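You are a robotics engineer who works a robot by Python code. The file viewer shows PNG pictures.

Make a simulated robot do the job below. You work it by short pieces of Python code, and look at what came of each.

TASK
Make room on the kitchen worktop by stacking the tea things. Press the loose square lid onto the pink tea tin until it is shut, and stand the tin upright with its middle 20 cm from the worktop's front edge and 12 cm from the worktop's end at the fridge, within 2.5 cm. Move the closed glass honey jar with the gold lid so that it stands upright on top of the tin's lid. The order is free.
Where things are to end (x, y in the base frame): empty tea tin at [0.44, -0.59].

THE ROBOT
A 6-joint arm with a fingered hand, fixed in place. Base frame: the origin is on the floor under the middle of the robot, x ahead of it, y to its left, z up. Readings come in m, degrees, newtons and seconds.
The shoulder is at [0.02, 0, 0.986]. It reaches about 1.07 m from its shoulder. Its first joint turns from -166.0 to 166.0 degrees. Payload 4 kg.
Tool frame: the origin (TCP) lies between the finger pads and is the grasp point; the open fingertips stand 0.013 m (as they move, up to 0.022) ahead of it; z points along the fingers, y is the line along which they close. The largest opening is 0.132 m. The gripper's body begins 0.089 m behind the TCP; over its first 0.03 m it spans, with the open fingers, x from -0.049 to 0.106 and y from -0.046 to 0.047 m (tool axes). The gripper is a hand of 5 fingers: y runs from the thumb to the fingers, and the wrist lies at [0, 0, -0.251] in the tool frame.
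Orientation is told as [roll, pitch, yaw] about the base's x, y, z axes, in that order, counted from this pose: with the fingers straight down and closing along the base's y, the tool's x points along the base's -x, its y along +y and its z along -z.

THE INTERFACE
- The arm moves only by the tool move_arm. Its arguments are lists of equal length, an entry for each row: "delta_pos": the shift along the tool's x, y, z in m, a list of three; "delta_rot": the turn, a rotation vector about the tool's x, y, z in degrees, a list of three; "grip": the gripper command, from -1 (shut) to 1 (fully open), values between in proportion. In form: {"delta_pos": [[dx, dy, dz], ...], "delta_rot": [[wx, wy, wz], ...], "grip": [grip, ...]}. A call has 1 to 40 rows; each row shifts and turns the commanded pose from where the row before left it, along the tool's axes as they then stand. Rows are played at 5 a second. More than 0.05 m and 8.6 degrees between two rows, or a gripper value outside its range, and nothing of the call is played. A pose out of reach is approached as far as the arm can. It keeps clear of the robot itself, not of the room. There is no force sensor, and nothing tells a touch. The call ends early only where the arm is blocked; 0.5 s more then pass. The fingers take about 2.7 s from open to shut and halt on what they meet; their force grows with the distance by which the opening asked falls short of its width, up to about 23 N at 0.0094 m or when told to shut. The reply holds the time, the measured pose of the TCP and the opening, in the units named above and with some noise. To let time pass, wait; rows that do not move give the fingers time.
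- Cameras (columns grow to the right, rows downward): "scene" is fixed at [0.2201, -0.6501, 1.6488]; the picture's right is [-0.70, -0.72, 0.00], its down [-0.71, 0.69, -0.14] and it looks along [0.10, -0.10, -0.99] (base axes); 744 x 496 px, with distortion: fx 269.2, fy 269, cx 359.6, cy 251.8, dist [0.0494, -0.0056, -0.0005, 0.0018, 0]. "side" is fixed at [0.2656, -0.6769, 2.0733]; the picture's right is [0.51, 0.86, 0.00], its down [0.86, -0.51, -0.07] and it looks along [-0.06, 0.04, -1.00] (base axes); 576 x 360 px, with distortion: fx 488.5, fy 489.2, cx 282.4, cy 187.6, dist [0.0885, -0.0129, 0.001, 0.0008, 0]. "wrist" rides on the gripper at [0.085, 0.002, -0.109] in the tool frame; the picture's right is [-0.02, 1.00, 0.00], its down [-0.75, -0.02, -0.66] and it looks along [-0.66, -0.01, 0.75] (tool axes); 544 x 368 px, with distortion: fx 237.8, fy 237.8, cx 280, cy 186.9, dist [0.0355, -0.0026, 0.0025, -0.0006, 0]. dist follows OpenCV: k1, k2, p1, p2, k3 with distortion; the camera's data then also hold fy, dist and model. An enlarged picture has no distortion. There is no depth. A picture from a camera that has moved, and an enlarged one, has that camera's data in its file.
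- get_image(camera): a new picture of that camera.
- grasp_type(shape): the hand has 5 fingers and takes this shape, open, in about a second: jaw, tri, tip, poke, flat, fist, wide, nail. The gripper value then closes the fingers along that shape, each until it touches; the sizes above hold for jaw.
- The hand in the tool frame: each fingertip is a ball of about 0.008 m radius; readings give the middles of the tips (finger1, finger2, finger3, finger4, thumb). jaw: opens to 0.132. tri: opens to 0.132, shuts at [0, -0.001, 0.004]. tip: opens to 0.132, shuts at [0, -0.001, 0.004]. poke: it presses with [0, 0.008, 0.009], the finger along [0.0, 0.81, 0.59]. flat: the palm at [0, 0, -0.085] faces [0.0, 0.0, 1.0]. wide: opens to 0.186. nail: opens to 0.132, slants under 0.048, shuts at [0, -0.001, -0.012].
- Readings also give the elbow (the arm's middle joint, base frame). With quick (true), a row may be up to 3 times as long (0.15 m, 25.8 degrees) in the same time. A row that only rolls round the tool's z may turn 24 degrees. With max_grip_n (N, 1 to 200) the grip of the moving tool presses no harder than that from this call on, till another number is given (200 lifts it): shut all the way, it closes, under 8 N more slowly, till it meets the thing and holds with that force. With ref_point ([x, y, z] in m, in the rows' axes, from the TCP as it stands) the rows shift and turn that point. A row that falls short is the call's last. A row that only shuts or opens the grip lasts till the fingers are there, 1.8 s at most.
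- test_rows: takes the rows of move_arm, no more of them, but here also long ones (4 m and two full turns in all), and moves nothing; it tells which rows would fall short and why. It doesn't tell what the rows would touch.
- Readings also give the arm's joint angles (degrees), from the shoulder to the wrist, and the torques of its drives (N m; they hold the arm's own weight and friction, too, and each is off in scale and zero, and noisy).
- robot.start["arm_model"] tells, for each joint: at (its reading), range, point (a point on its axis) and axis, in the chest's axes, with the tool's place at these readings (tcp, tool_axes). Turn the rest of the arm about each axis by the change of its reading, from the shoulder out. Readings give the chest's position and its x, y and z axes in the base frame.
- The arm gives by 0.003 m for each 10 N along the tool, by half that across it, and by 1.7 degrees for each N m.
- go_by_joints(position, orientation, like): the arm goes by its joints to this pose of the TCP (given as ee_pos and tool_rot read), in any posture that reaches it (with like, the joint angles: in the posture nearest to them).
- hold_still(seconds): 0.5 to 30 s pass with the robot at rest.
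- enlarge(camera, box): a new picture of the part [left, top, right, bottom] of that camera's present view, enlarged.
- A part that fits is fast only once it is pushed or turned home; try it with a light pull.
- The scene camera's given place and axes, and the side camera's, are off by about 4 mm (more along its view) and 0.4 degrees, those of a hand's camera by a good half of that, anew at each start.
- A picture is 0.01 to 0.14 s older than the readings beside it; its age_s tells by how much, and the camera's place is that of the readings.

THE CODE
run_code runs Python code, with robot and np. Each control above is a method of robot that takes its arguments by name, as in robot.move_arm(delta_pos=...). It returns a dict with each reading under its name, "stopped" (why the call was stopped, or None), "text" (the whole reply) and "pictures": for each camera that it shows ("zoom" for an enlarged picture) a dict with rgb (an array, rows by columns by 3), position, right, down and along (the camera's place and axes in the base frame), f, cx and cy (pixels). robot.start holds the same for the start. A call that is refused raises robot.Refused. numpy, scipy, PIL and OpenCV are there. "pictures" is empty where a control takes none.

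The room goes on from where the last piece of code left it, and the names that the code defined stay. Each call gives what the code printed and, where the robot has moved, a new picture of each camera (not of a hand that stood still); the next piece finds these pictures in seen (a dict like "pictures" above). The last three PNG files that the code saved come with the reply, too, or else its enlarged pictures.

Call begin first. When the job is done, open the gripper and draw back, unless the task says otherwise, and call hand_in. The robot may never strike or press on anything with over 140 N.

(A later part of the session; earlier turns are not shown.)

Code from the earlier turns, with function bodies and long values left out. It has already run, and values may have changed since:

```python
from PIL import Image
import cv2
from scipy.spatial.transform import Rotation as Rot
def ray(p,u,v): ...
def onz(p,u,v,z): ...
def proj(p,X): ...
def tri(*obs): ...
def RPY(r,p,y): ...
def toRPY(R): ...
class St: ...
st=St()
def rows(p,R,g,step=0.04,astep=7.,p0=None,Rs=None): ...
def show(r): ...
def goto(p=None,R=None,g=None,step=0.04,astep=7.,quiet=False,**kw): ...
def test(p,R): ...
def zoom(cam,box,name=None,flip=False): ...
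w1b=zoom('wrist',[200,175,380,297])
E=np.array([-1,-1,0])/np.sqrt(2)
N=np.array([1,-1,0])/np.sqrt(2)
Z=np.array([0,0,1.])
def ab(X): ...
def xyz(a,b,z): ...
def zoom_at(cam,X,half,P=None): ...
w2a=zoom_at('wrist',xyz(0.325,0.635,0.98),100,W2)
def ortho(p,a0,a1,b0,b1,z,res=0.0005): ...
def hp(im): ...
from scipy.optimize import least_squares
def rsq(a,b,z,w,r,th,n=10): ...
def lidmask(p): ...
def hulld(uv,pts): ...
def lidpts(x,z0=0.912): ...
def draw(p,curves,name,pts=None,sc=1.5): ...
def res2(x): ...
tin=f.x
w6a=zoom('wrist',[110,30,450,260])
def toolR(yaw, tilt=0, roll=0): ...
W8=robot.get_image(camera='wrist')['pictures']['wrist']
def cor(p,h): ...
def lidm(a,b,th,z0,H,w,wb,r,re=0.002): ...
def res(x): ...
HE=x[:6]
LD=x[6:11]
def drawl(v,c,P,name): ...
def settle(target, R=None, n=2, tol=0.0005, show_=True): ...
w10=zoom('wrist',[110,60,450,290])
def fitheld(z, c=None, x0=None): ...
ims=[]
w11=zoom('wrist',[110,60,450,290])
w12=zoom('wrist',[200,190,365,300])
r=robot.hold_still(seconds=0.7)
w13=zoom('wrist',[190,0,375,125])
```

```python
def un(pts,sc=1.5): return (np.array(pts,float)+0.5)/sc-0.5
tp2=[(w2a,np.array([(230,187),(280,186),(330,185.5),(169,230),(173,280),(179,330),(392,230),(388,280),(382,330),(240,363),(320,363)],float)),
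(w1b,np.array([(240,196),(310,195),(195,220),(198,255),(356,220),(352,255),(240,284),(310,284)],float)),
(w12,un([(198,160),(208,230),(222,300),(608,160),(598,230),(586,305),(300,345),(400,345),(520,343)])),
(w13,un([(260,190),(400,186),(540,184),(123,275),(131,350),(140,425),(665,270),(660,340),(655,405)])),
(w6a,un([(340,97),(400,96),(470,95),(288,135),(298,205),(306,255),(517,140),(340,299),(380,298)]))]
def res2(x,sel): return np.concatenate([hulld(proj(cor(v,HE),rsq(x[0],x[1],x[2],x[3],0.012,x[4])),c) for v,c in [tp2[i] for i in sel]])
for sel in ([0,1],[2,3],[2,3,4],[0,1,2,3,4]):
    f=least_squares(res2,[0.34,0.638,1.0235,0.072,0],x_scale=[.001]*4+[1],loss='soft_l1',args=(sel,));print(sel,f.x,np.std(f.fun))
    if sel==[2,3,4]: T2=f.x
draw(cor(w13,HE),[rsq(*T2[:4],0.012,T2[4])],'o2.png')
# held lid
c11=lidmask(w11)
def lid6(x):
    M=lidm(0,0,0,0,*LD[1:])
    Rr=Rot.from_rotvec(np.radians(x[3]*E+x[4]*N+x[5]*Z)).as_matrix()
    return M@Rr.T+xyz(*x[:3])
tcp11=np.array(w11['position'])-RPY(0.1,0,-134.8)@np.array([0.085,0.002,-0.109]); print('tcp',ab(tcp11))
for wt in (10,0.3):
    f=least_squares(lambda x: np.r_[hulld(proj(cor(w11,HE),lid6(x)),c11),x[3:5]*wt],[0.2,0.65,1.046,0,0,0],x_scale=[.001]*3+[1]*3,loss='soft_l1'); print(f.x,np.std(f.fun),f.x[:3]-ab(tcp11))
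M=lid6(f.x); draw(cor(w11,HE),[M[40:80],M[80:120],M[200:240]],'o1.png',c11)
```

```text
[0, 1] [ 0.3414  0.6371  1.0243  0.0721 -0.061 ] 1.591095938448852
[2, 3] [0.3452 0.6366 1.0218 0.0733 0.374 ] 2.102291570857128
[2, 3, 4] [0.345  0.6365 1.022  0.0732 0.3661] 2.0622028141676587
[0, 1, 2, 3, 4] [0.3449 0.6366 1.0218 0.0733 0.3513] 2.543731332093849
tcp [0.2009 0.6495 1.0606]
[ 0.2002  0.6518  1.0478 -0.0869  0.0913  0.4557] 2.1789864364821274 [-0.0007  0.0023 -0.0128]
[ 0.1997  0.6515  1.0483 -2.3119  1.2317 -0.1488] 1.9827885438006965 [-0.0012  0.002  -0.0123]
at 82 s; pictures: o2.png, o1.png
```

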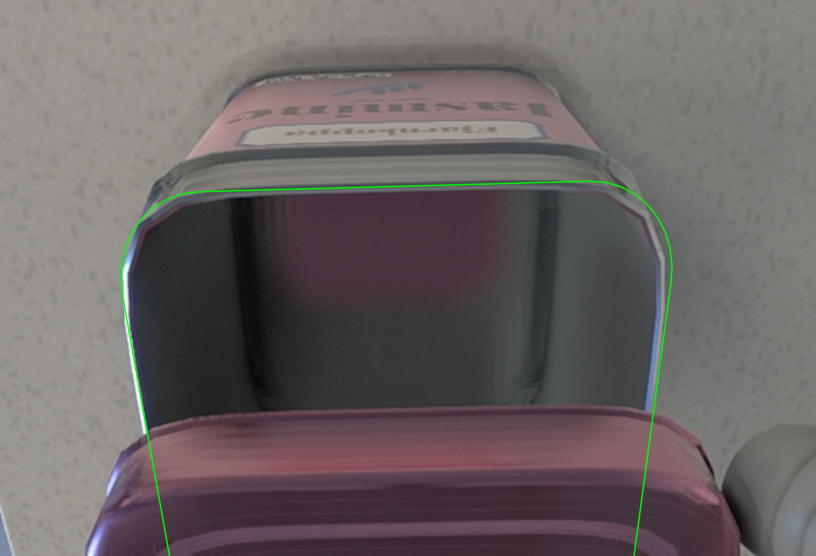

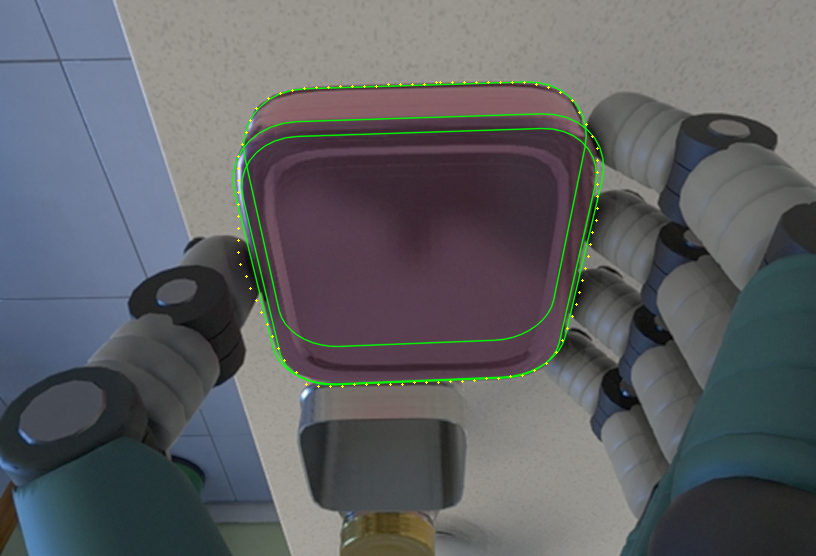

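```python
goto(xyz(0.3455,0.6348,1.06),RPY(0,0,-135.4),step=0.01,quiet=True)
goto(xyz(0.3455,0.6348,1.046),step=0.005,quiet=True); r=settle(xyz(0.3455,0.6348,1.046))
w14=zoom('wrist',[190,45,375,170]); p14=np.array(r['ee_pos'])
def lid_at(r,off=(-0.0007,0.0021,-0.0128),th=0.4):
    t=ab(r['ee_pos'])+np.array(off); return lidm(t[0],t[1],th+(r['tool_rot'][2]+134.8),t[2],*LD[1:])
M=lid_at(r)
draw(cor(w14,HE),[rsq(*T2[:4],0.012,T2[4]),M[40:80]],'o1.png',sc=2)
draw(cor(w14,HE),[],'o2.png',sc=2)
```

```text
at [0.346  0.6342 1.0462] [0.1, -0.1, -135.3] gap 0.0748 tau -37.62 -11.67
at 86 s; pictures: scene, wrist, side, o1.png, o2.png
```

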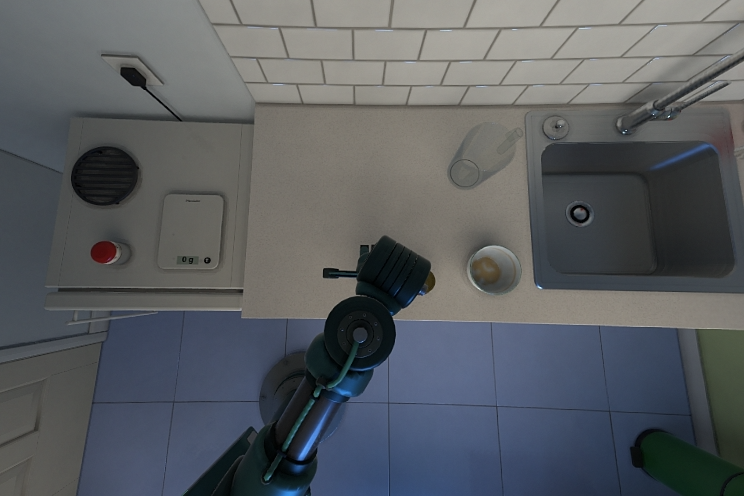

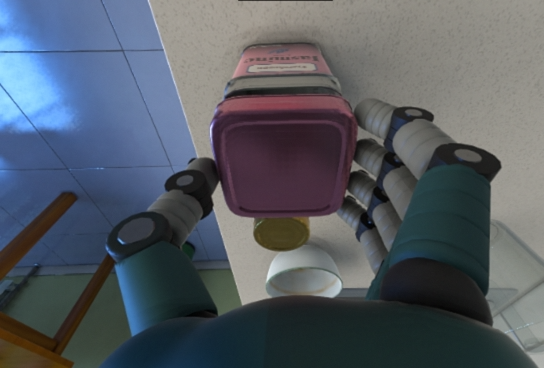

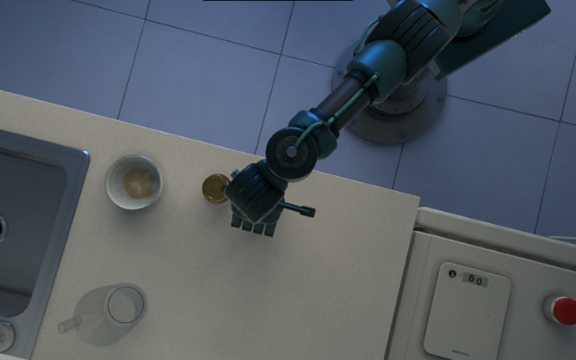

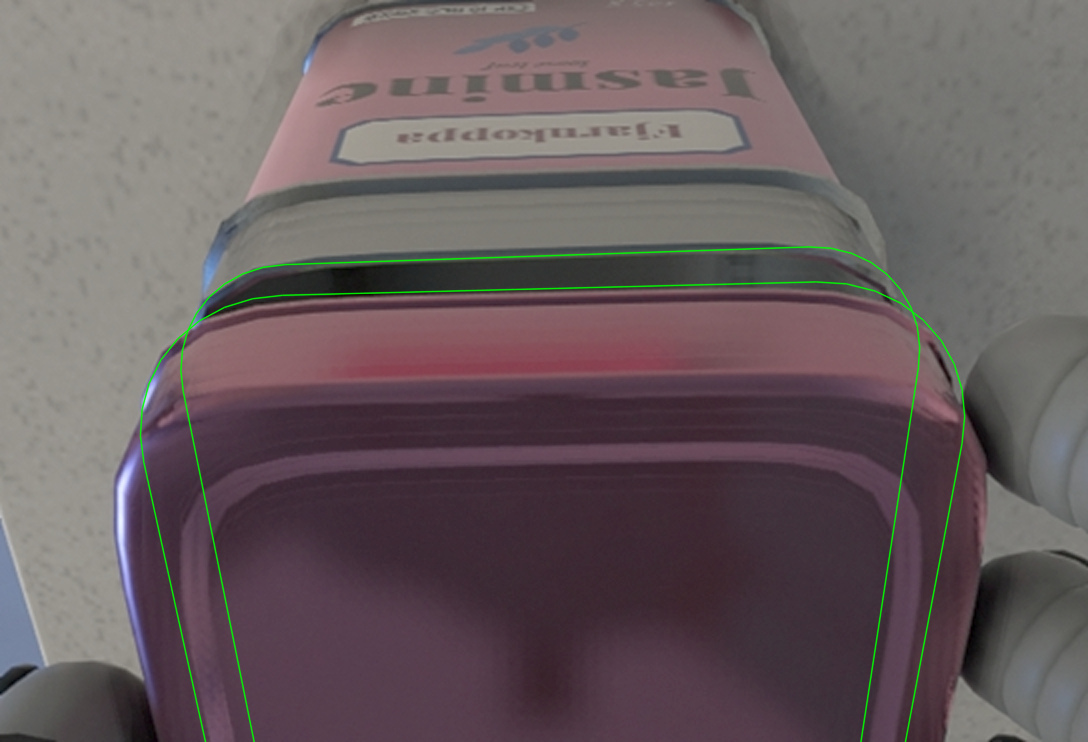

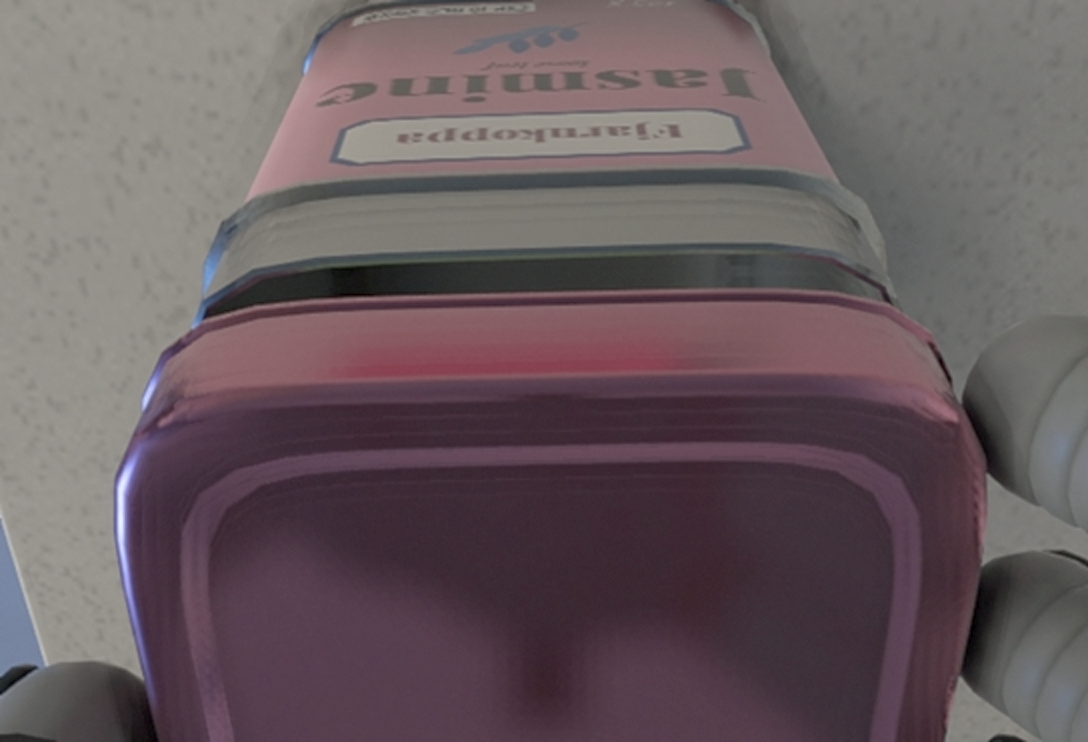

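```python
goto(st.p+xyz(-0.0007,0,-0.006),RPY(0,0,-134.8),step=0.003,quiet=True)
r=robot.hold_still(seconds=0.6); print(ab(st.p),ab(r['ee_pos']),r['tool_rot'],r['joint torques'][1])
w15=zoom('wrist',[190,45,375,170]); draw(cor(w15,HE),[],'o1.png',sc=2)
```

```text
[0.3458 0.6354 1.0396] [0.3463 0.6341 1.04  ] [0.1, 0.0, -134.8] -37.56
at 88 s; pictures: scene, wrist, side, o1.png
```

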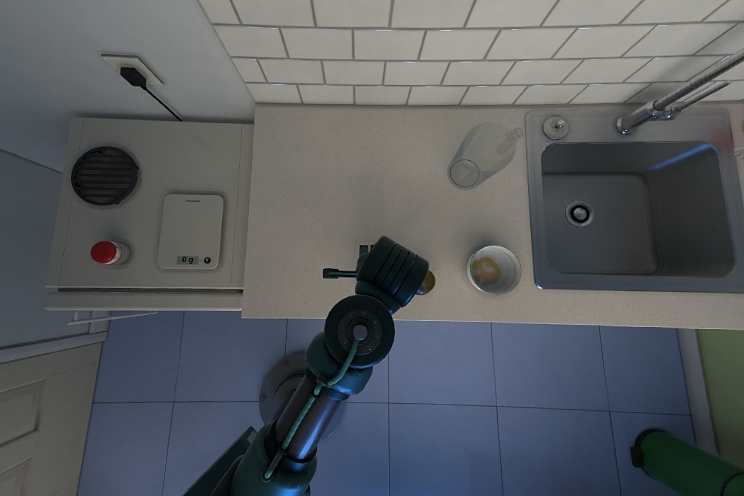

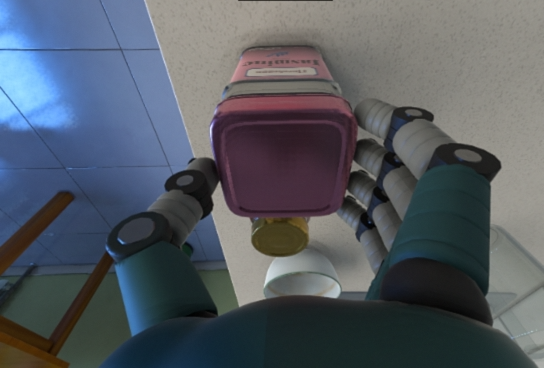

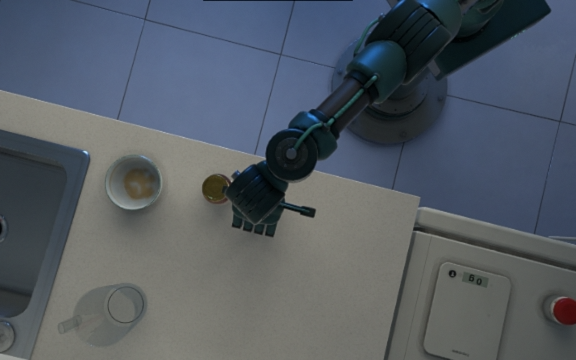

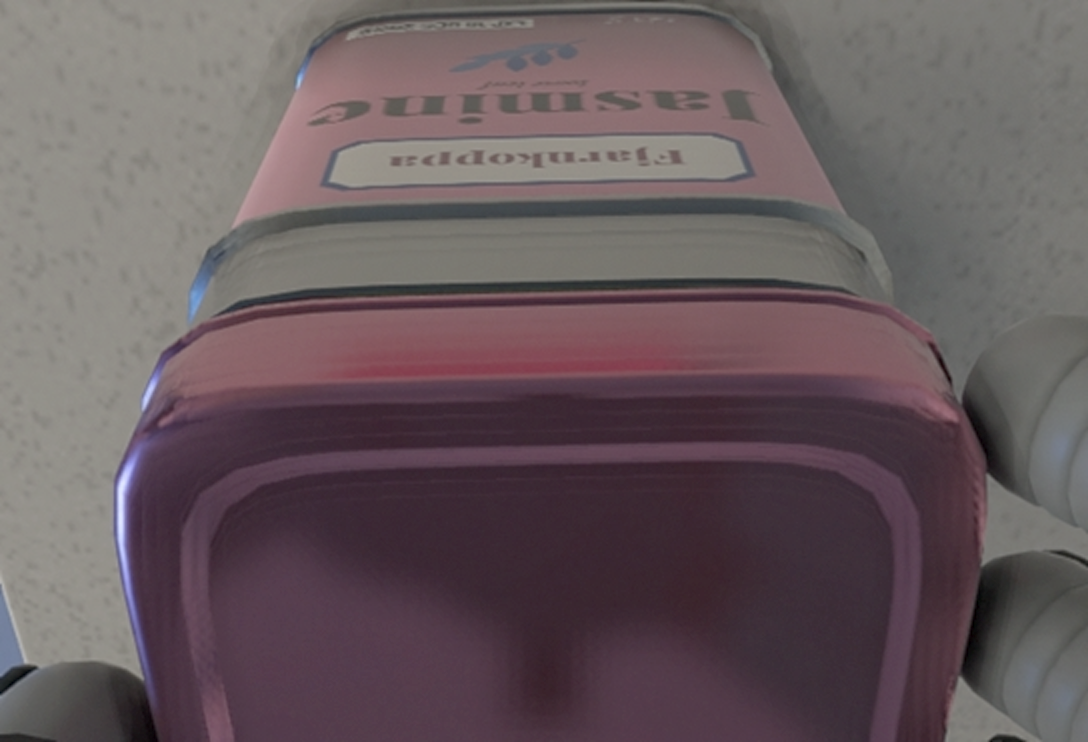

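```python
goto(st.p+xyz(-0.001,0.0003,-0.002),step=0.003,quiet=True)
ims=[]
for i in range(5):
    goto(st.p+xyz(0,0,-0.002),step=0.003,quiet=True)
    r=robot.hold_still(seconds=0.5); print(ab(st.p),ab(r['ee_pos']),r['tool_rot'],r['joint torques'][1],r['joint torques'][3],r['finger_gap'])
    ims.append(zoom('wrist',[170,40,400,225])['rgb'])
    if r['ee_pos'][2]-st.p[2]>0.002: break
print(r['fingertips'])
ims=(ims+[ims[-1]*0]*6)[:6]
Image.fromarray(np.vstack([np.hstack(ims[:3]),np.hstack(ims[3:])])).save('o1.png')
```

```text
[0.3448 0.6357 1.0356] [0.3453 0.6363 1.0364] [0.1, 0.0, -134.8] -36.55 -11.68 0.0748
[0.3448 0.6357 1.0336] [0.3444 0.636  1.0333] [0.1, 0.1, -134.8] -35.54 -10.34 0.075
[0.3448 0.6357 1.0316] [0.3448 0.6357 1.0324] [0.1, 0.1, -134.8] -36.02 -10.57 0.075
[0.3448 0.6357 1.0296] [0.3455 0.6353 1.0311] [0.1, 0.2, -134.8] -35.72 -10.33 0.075
[0.3448 0.6357 1.0276] [0.3454 0.6341 1.0284] [0.1, 0.2, -134.8] -35.07 -9.86 0.0748
[[0.0346, 0.0442, 0.0051], [0.0124, 0.047, 0.0045], [-0.0122, 0.0465, 0.0057], [-0.0353, 0.043, 0.0055], [-0.0004, -0.0483, 0.0025]]
at 93 s; pictures: scene, wrist, side, o1.png
```

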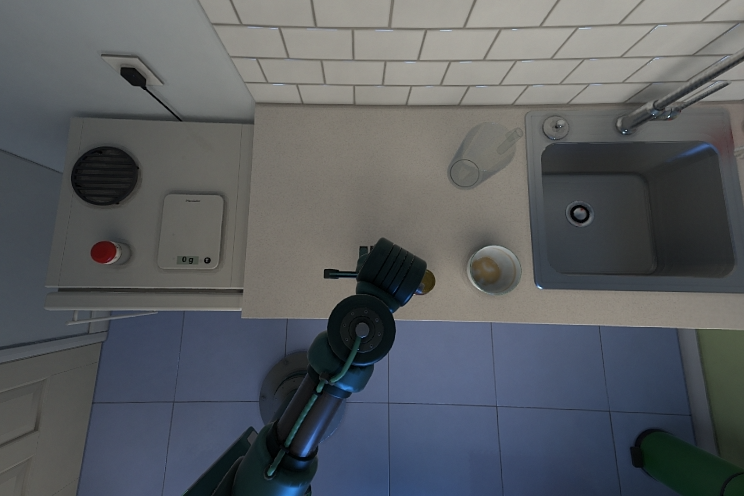

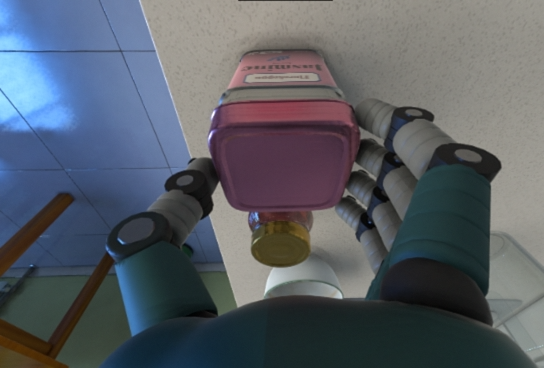

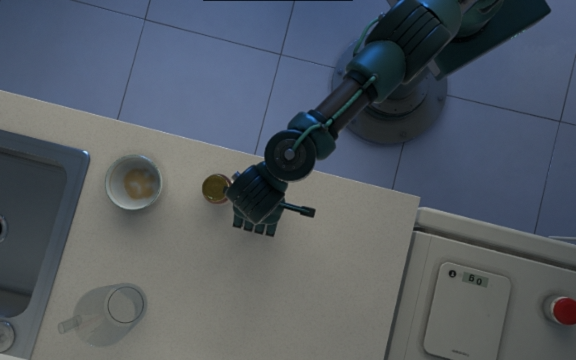

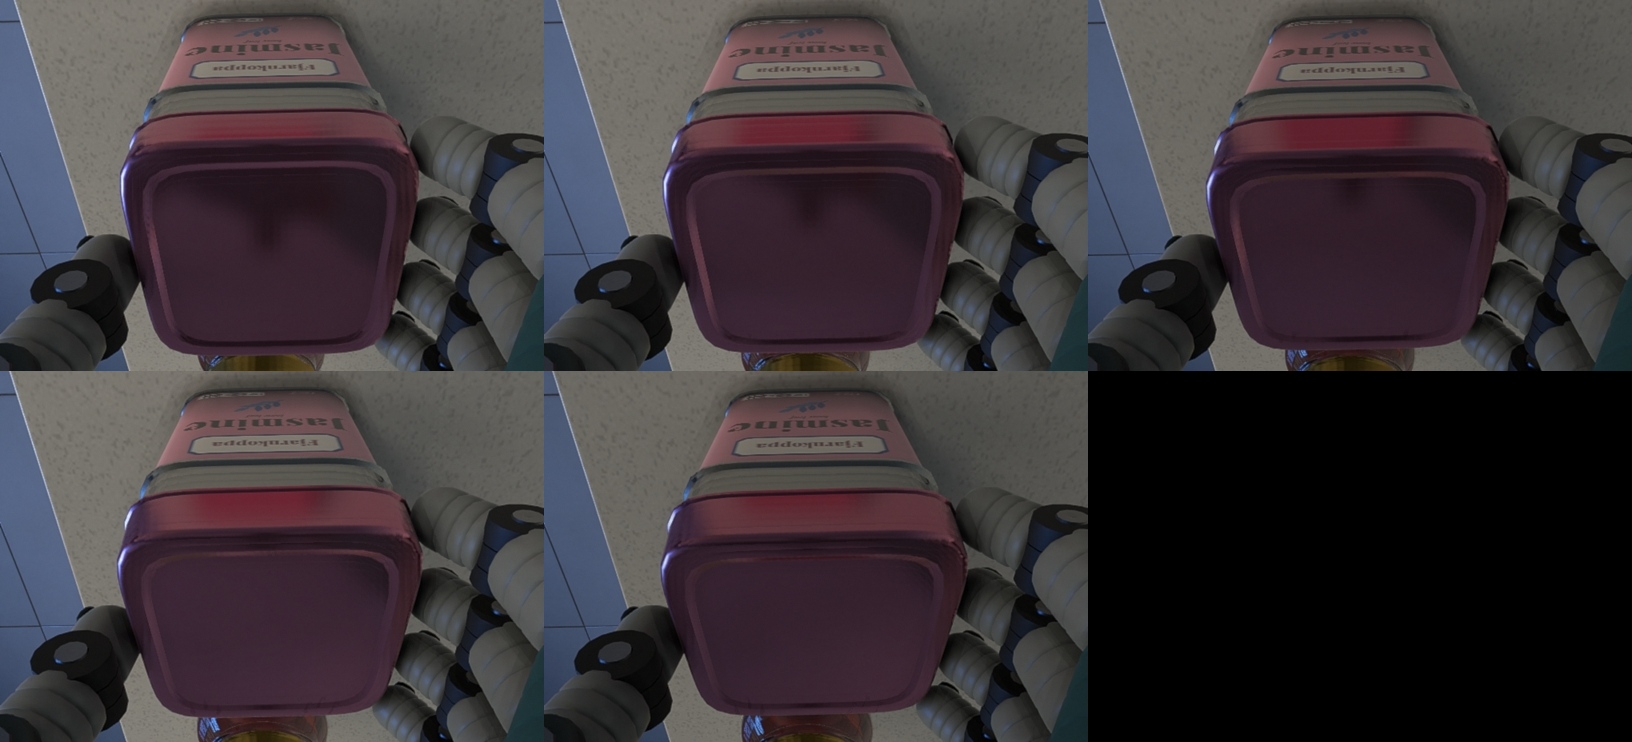

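```python
w16=zoom('wrist',[170,70,400,225]); r16=r
def lidpts_auto(z,poly=None):
    q=dict(z); im=z['rgb'].copy()
    if poly is not None:
        for P in poly:
            mm=np.zeros(im.shape[:2],np.uint8); cv2.fillPoly(mm,[np.array(P,np.int32)],1); im[mm>0]=100
    q['rgb']=im; return lidmask(q)
draw(w16,[],'o1.png',sc=2)
```

```text
at 93 s; pictures: o1.png
```

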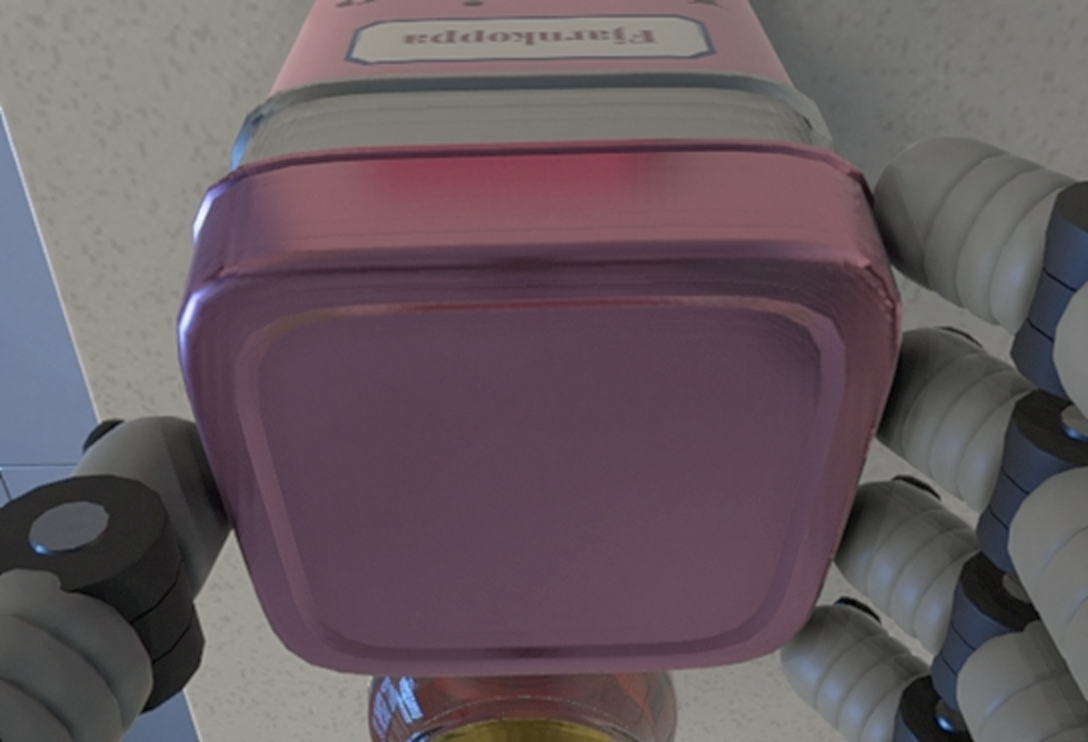

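```python
c16=un([(300,158),(400,150),(550,143),(700,140),(790,142),(865,172),(901,320),(885,410),(862,480),(838,560),(812,615),(700,669),(550,674),(400,674),(310,665),(268,620),(245,555),(215,470),(190,390),(177,335),(195,235),(207,192)],2)
def fit6(z,c,x0):
    f=least_squares(lambda x: hulld(proj(cor(z,HE),lid6(x)),c),x0,x_scale=[.001]*3+[1]*3,loss='soft_l1'); return f
f=fit6(w16,c16,[0.345,0.636,1.016,0,8,0]); print(f.x,np.std(f.fun),f.x[:3]-ab(r16['ee_pos'])); X16=f.x
M=lid6(f.x); draw(cor(w16,HE),[M[40:80],M[80:120],M[200:240],rsq(*T2[:4],0.012,T2[4])],'o1.png',c16,sc=2)
print(ab(M[40:80]).min(0),ab(M[40:80]).max(0))
```

```text
[ 0.3428  0.6359  1.0147 -1.2809 11.4082  0.1913] 1.5812169131437537 [-0.0027  0.0019 -0.0137]
[0.3052 0.5976 1.0076] [0.3807 0.6743 1.0238]
at 93 s; pictures: o1.png
```

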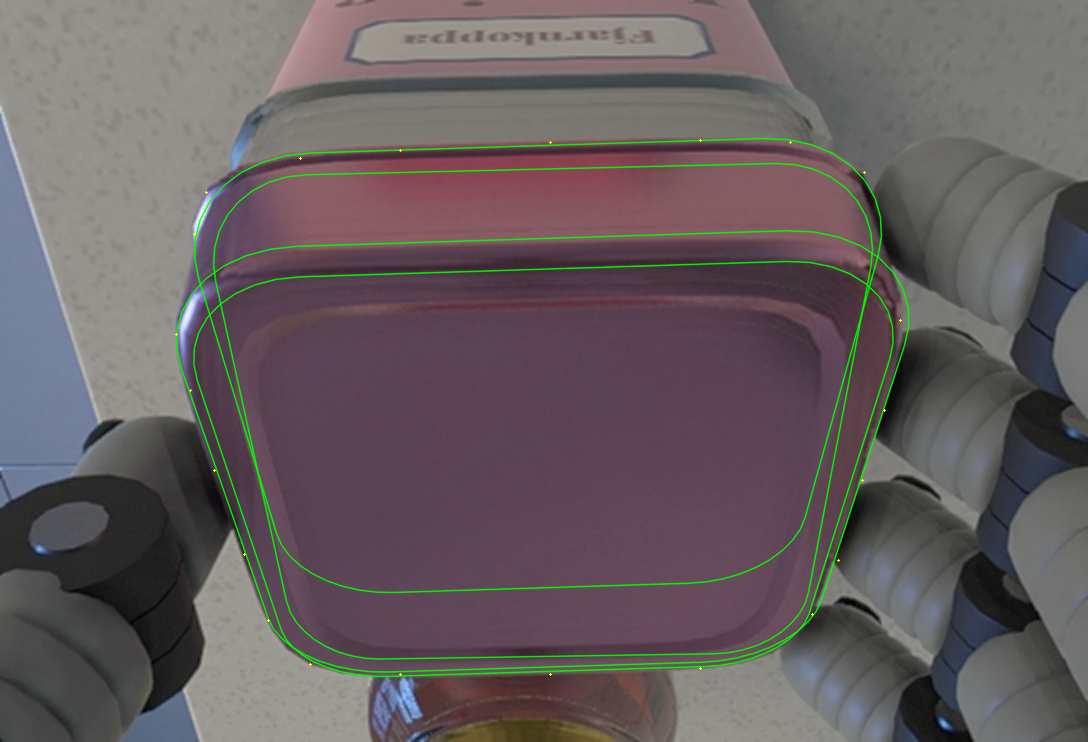

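```python
def face(p,a,b0=0.595,b1=0.68,z0=0.905,z1=1.035,res=0.0003):
    B,Zz=np.meshgrid(np.arange(b0,b1,res),np.arange(z1,z0,-res))
    X=a*E+B[...,None]*N+Zz[...,None]*Z
    uv=proj(p,X.reshape(-1,3)).reshape(B.shape+(2,)).astype(np.float32)
    im=cv2.remap(np.ascontiguousarray(p['rgb']),uv[...,0],uv[...,1],cv2.INTER_CUBIC)
    im=(255*(im/255.)**0.7).astype(np.uint8)
    for z in (0.911,0.9875,1.003,1.023):
        y=int((z1-z)/res); im[y,::4]=(0,255,0)
    im[::4,int((0.637-b0)/res)]=(0,255,0)
    return im
w17=zoom('wrist',[190,30,375,155])
ims=[face(cor(v,HE),0.3065) for v in (W8,w1b,w2a,w6a,w14,w15,w17)]
Image.fromarray(np.hstack(ims)).save('o1.png')
for v in (W8,w1b,w2a,w6a,w13,w14,w15,w17): print(ab(v['position']),ab(v['along']))
```

```text
[0.0283 0.5897 1.0278] [ 0.9129 -0.0141 -0.4079]
[0.0511 0.629  1.2107] [ 0.6588 -0.0136 -0.7522]
[0.2136 0.636  1.2078] [ 0.6578 -0.0139 -0.753 ]
[0.2554 0.6401 1.2104] [ 0.6575 -0.0194 -0.7533]
[0.2796 0.6371 1.1727] [ 0.6592 -0.0086 -0.752 ]
[0.2614 0.6358 1.1557] [ 0.6593 -0.0141 -0.7517]
[0.2616 0.6352 1.1466] [ 0.6592 -0.0097 -0.7519]
[0.2599 0.6355 1.1367] [ 0.6582 -0.0127 -0.7528]
at 93 s; pictures: o1.png
```

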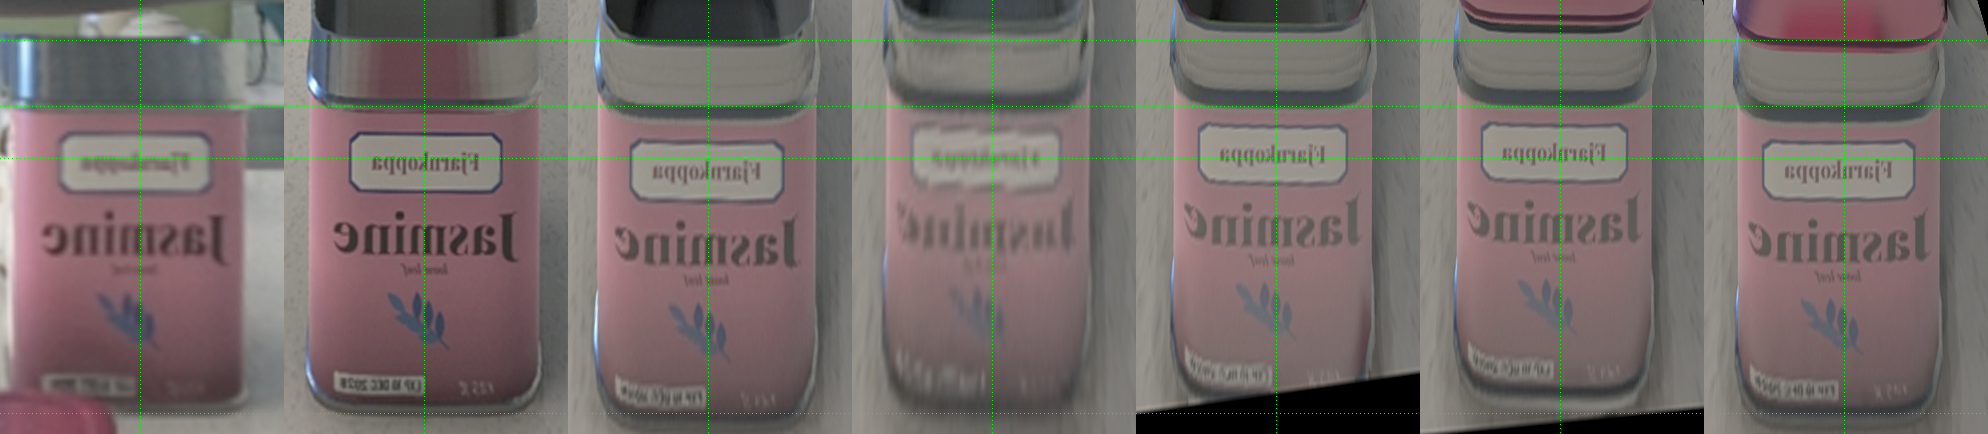

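```python
def pivot(P,axis,deg,shift=(0,0,0),astep=1.0,step=0.002):
    Rd=Rot.from_rotvec(np.radians(deg)*axis).as_matrix()
    goto(P+Rd@(st.p-P)+xyz(*shift),Rd@st.R,step=step,astep=astep,quiet=True)
    r=robot.hold_still(seconds=0.5); st.last=r
    print(ab(st.p),ab(r['ee_pos']),r['tool_rot'],r['joint torques'][1],r['joint torques'][3],r['finger_gap']); return r
r=pivot(xyz(0.3052,0.636,1.0235),N,0,(0,0,0.002))
r=pivot(xyz(0.3052,0.636,1.0245),N,-6.9)
w18=zoom('wrist',[170,40,400,225]); 
r=pivot(xyz(0.3052,0.636,1.0245),N,0,(-0.002,0,0))
w19=zoom('wrist',[170,40,400,225]); 
draw(w18,[],'o1.png',sc=2);draw(w19,[],'o2.png',sc=2)
```

```text
[0.3448 0.6357 1.0296] [0.3434 0.6341 1.0289] [0.2, 0.0, -134.8] -38.08 -11.5 0.0749
[0.3439 0.6357 1.0343] [0.3422 0.6339 1.0327] [0.4, -6.9, -134.8] -37.93 -10.62 0.0749
[0.3419 0.6357 1.0343] [0.339  0.6374 1.0331] [0.3, -6.6, -134.8] -37.6 -11.78 0.0749
at 98 s; pictures: scene, wrist, side, o1.png, o2.png
```

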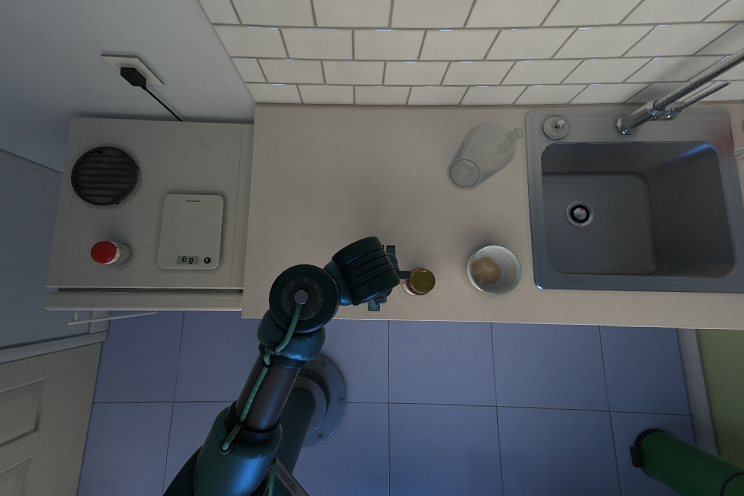

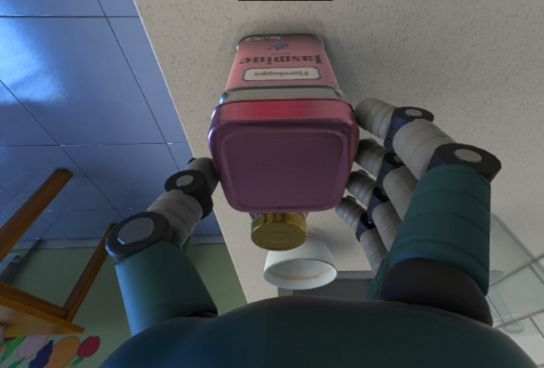

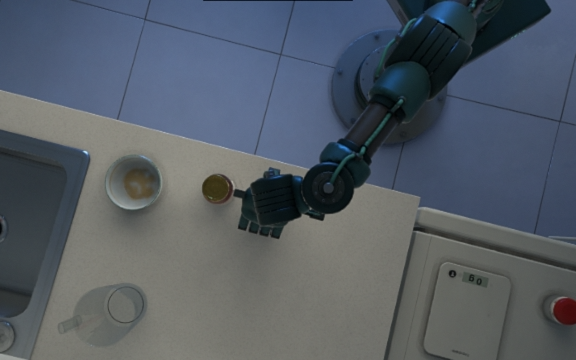

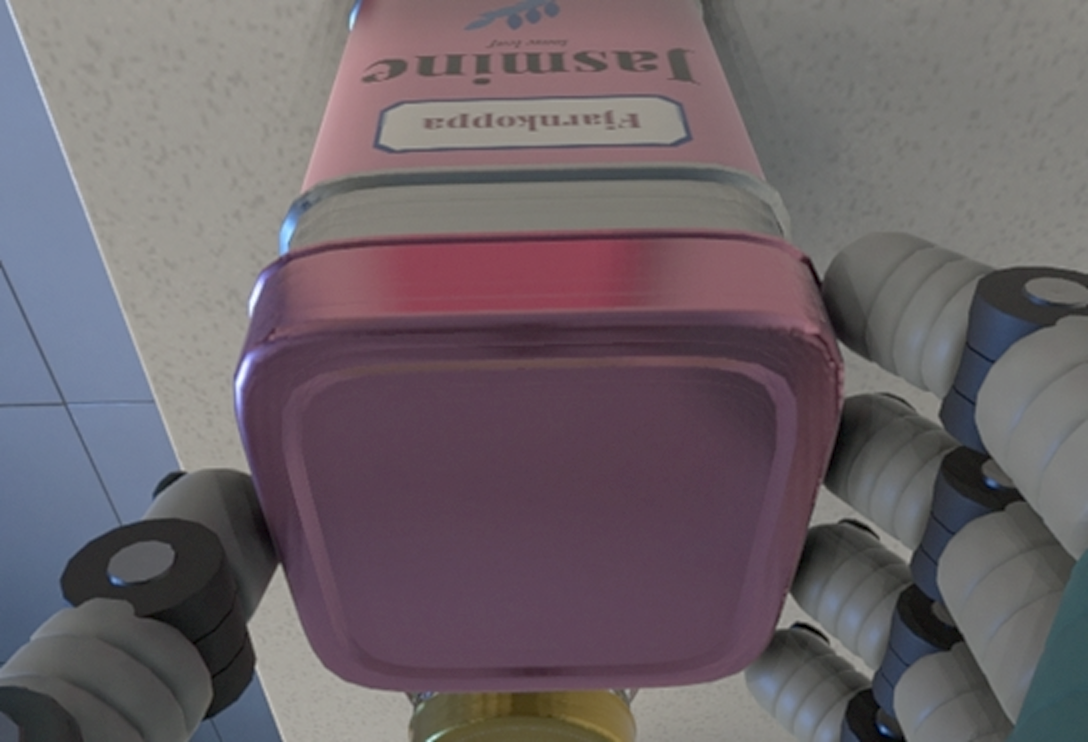

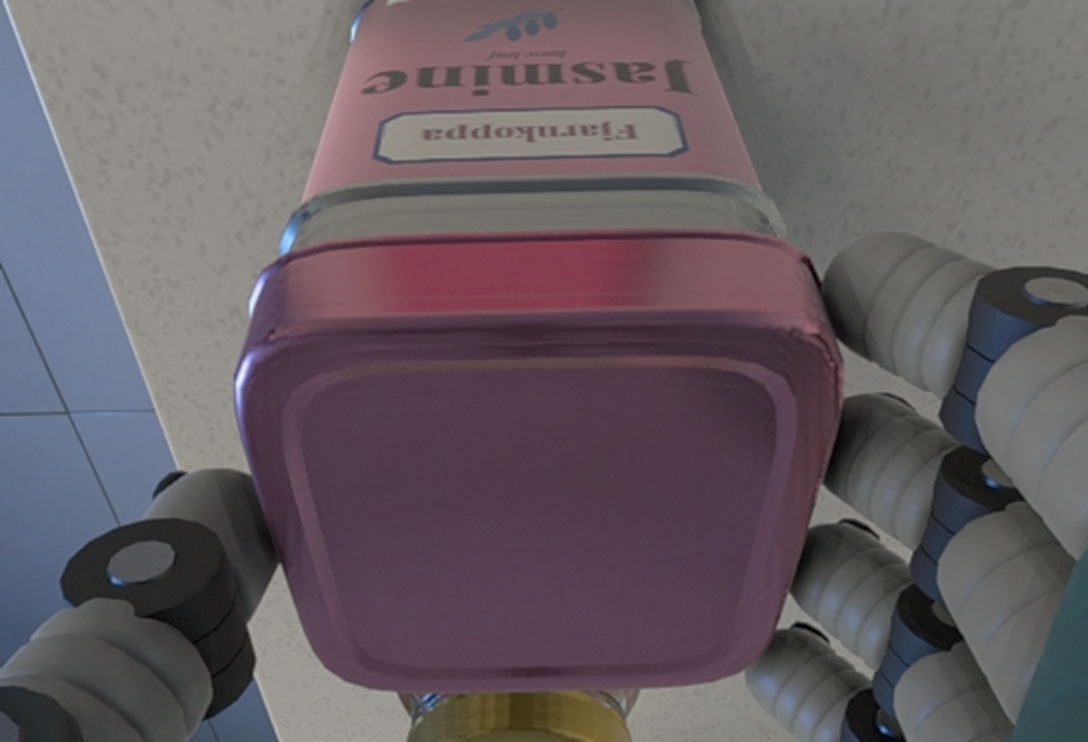

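```python
r=pivot(xyz(0.378,0.636,1.019),N,-4.0)
w20=zoom('wrist',[170,40,400,225]); 
goto(st.p+xyz(0.0005,0,-0.003),step=0.0015,quiet=True); r=robot.hold_still(seconds=0.5); print(ab(st.p),ab(r['ee_pos']),r['tool_rot'],r['joint torques'][1],r['joint torques'][3],r['finger_gap'])
w21=zoom('wrist',[170,40,400,225]); 
draw(w20,[],'o1.png',sc=2);draw(w21,[],'o2.png',sc=2)
```

```text
[0.3409 0.6357 1.0318] [0.3403 0.6351 1.0308] [0.0, -11.0, -134.7] -37.45 -11.24 0.0749
[0.3414 0.6357 1.0288] [0.3407 0.6344 1.0294] [0.0, -11.0, -134.7] -36.94 -11.27 0.0749
at 101 s; pictures: scene, wrist, side, o1.png, o2.png
```

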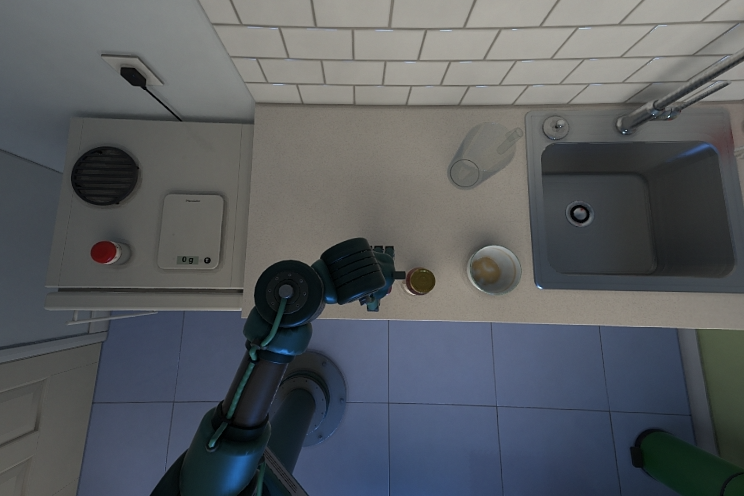

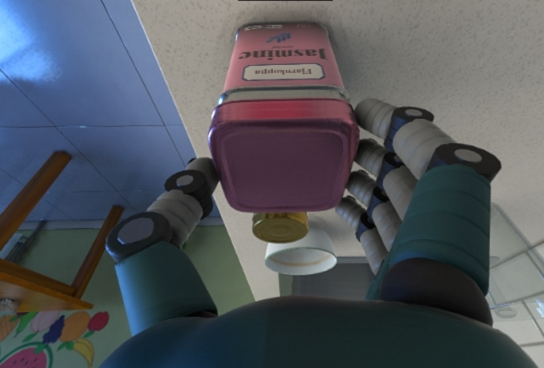

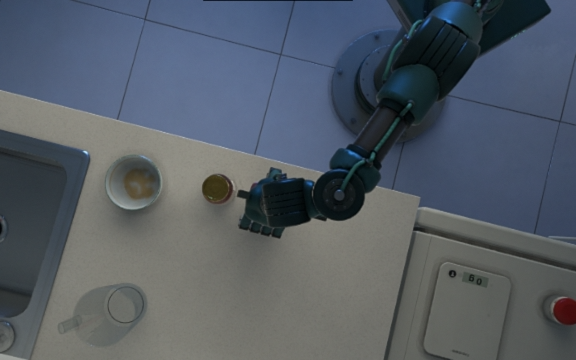

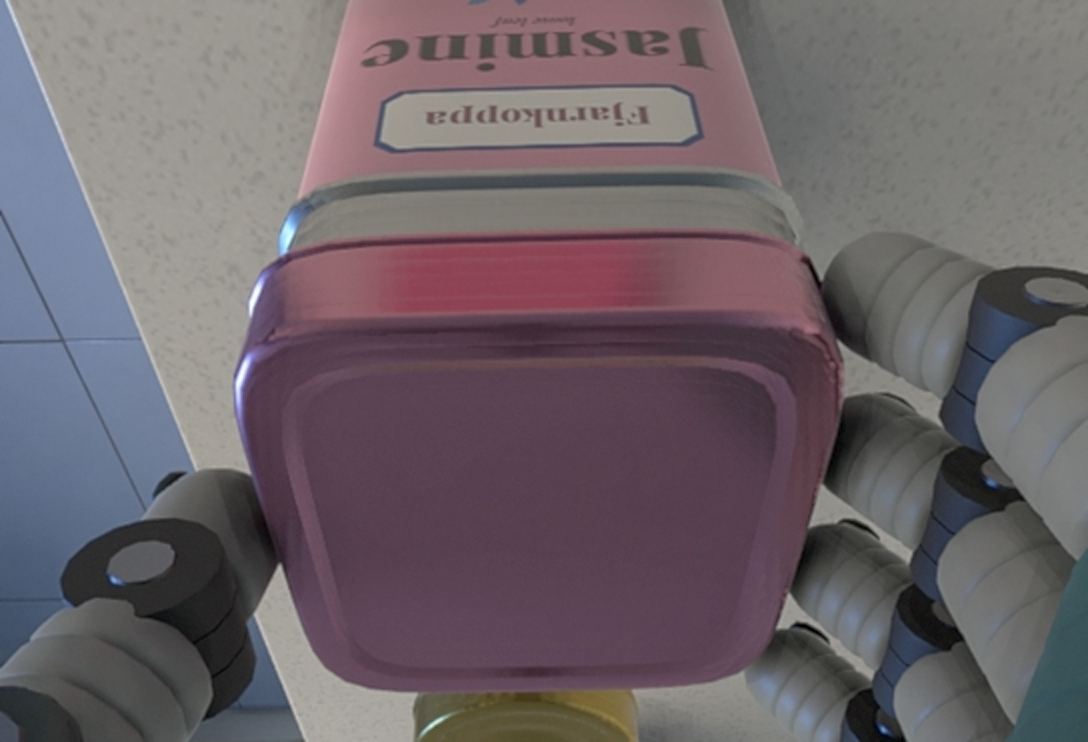

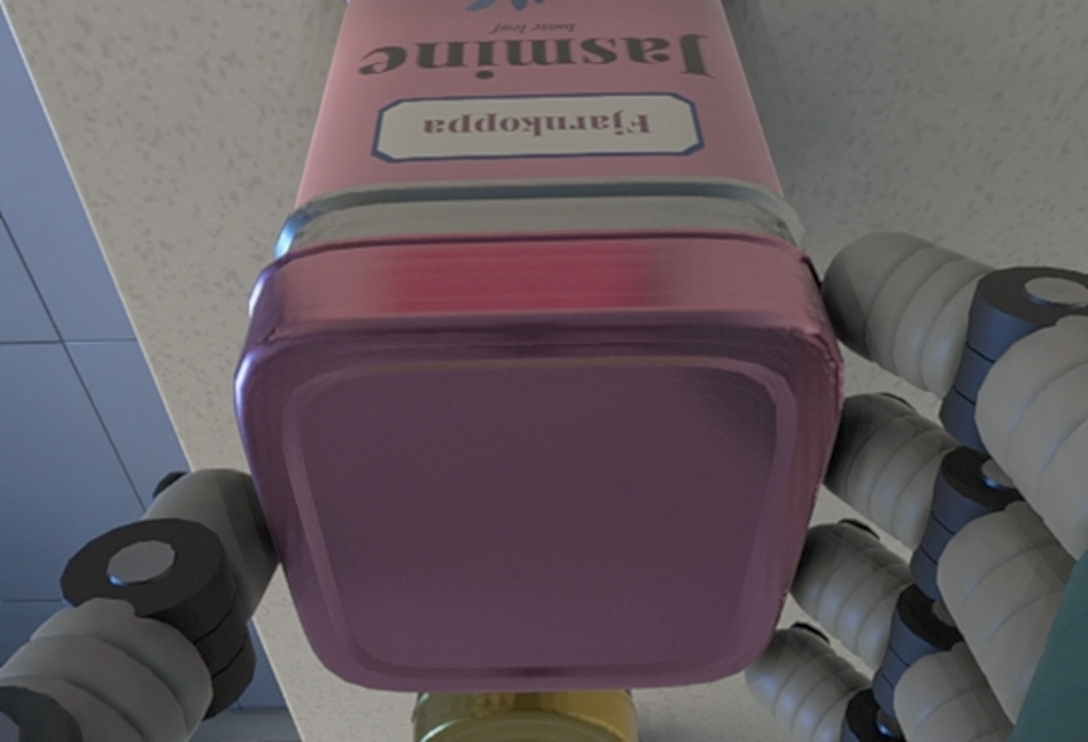

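```python
ims=[]
for i in range(6):
    goto(st.p+xyz(0,0,-0.002),step=0.003,quiet=True)
    r=robot.hold_still(seconds=0.5); print(ab(st.p),ab(r['ee_pos']),r['tool_rot'],r['joint torques'][1],r['joint torques'][3],r['finger_gap'])
    ims.append(zoom('wrist',[170,40,400,225])['rgb'])
    if r['ee_pos'][2]-st.p[2]>0.002 or r['joint torques'][1]>-33.5: break
print(r['fingertips'])
ims=(ims+[ims[-1]*0]*6)[:6]
Image.fromarray(np.vstack([np.hstack(ims[:3]),np.hstack(ims[3:])])).save('o1.png')
```

```text
[0.3414 0.6357 1.0268] [0.3405 0.6346 1.0269] [0.0, -11.1, -134.7] -37.5 -11.81 0.0749
[0.3414 0.6357 1.0248] [0.3399 0.6348 1.0246] [0.0, -11.1, -134.7] -37.31 -11.36 0.0749
[0.3414 0.6357 1.0228] [0.3387 0.6346 1.0228] [0.0, -11.0, -134.8] -36.87 -11.22 0.0749
[0.3414 0.6357 1.0208] [0.3415 0.6351 1.0215] [0.1, -10.9, -134.8] -35.74 -10.37 0.0749
[0.3414 0.6357 1.0188] [0.3406 0.6338 1.0211] [0.2, -10.9, -134.8] -32.48 -9.11 0.0748
[[0.0346, 0.0442, 0.0051], [0.0124, 0.047, 0.0045], [-0.0122, 0.0465, 0.0057], [-0.0353, 0.043, 0.0055], [-0.0004, -0.0483, 0.0025]]
at 106 s; pictures: scene, wrist, side, o1.png
```

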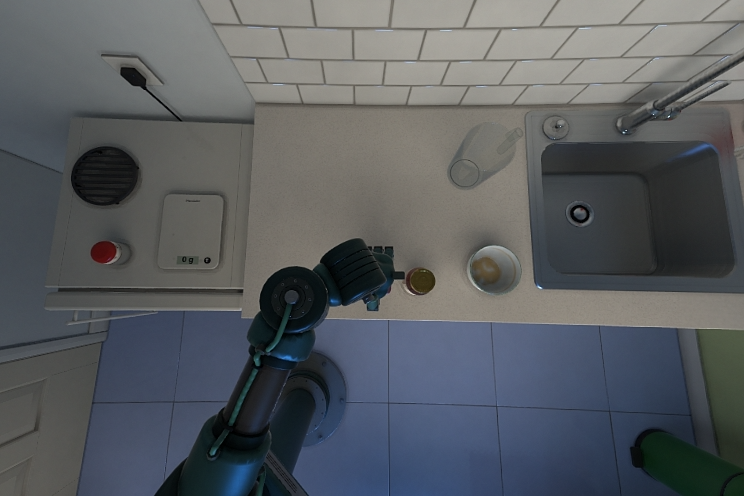

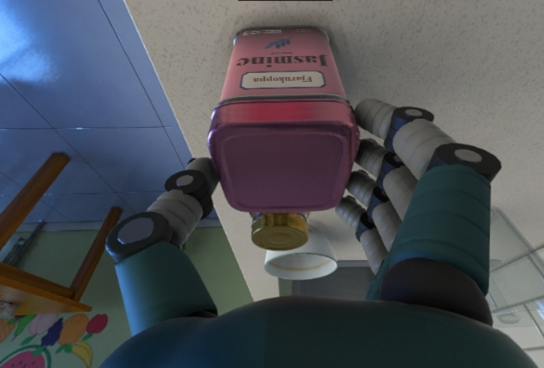

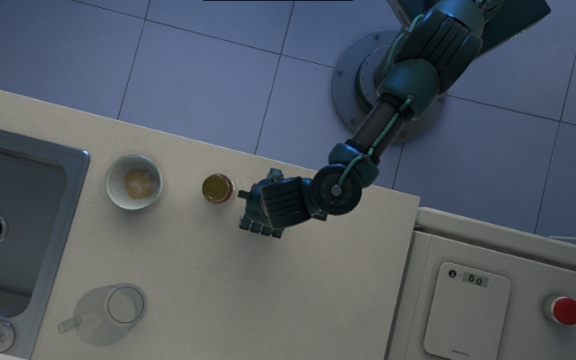

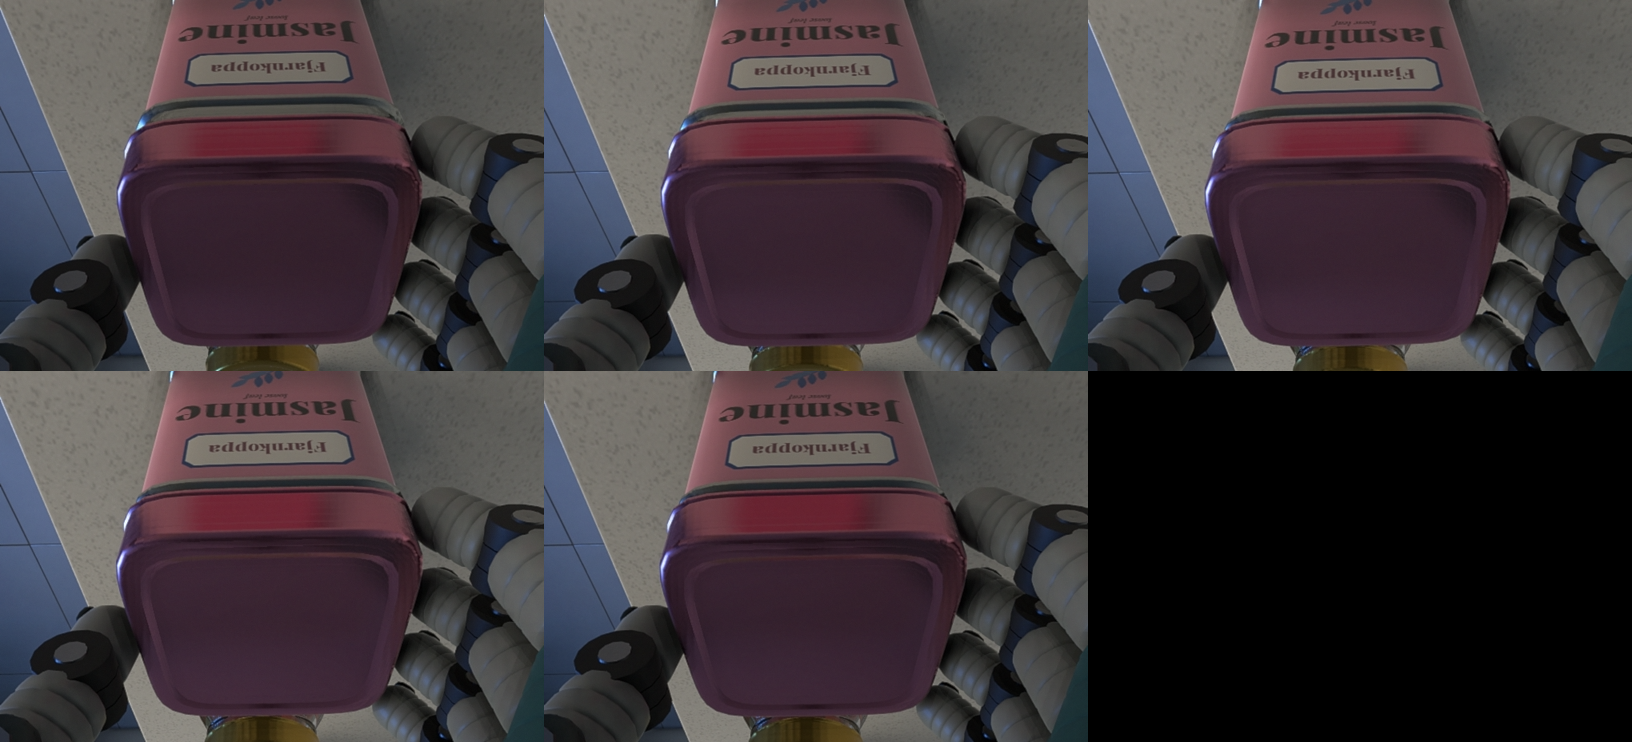

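```python
goto(st.p+xyz(0,0,0.002),quiet=True)
goto(g=0.6,quiet=True); robot.hold_still(seconds=0.5)
goto(st.p+xyz(0,0,0.05),step=0.01,quiet=True)
goto(xyz(0.24,0.636,1.07),toolR(-135,25),g=1.0,step=0.02,quiet=True)
goto(xyz(0.24,0.636,0.975),toolR(-135,30),step=0.015,quiet=True); r=robot.hold_still(seconds=0.6); show(r)
P_side=st.p.copy(); R_side=st.R.copy()
W22=robot.get_image(camera='wrist')['pictures']['wrist']; print(ab(W22['position']))
w22=zoom_at('wrist',xyz(0.305,0.636,1.005),70,W22); draw(w22,[],'o1.png',sc=2)
```

```text
t 113.8 pos [0.2836, -0.6204, 0.9393] rot [0.2, -29.7, -135.1] gap 0.1306 stop None | cmd [ 0.28   -0.6194  0.975 ] [  -0.  -30. -135.]
   q [51.4, 41.0, 0.0, 81.1, 43.8, 44.8, -41.4] tau [0.49, -34.68, 0.11, -10.15, 0.63, -0.46, 0.03]
[0.1114 0.6372 0.9929]
at 114 s; pictures: scene, wrist, side, o1.png
```

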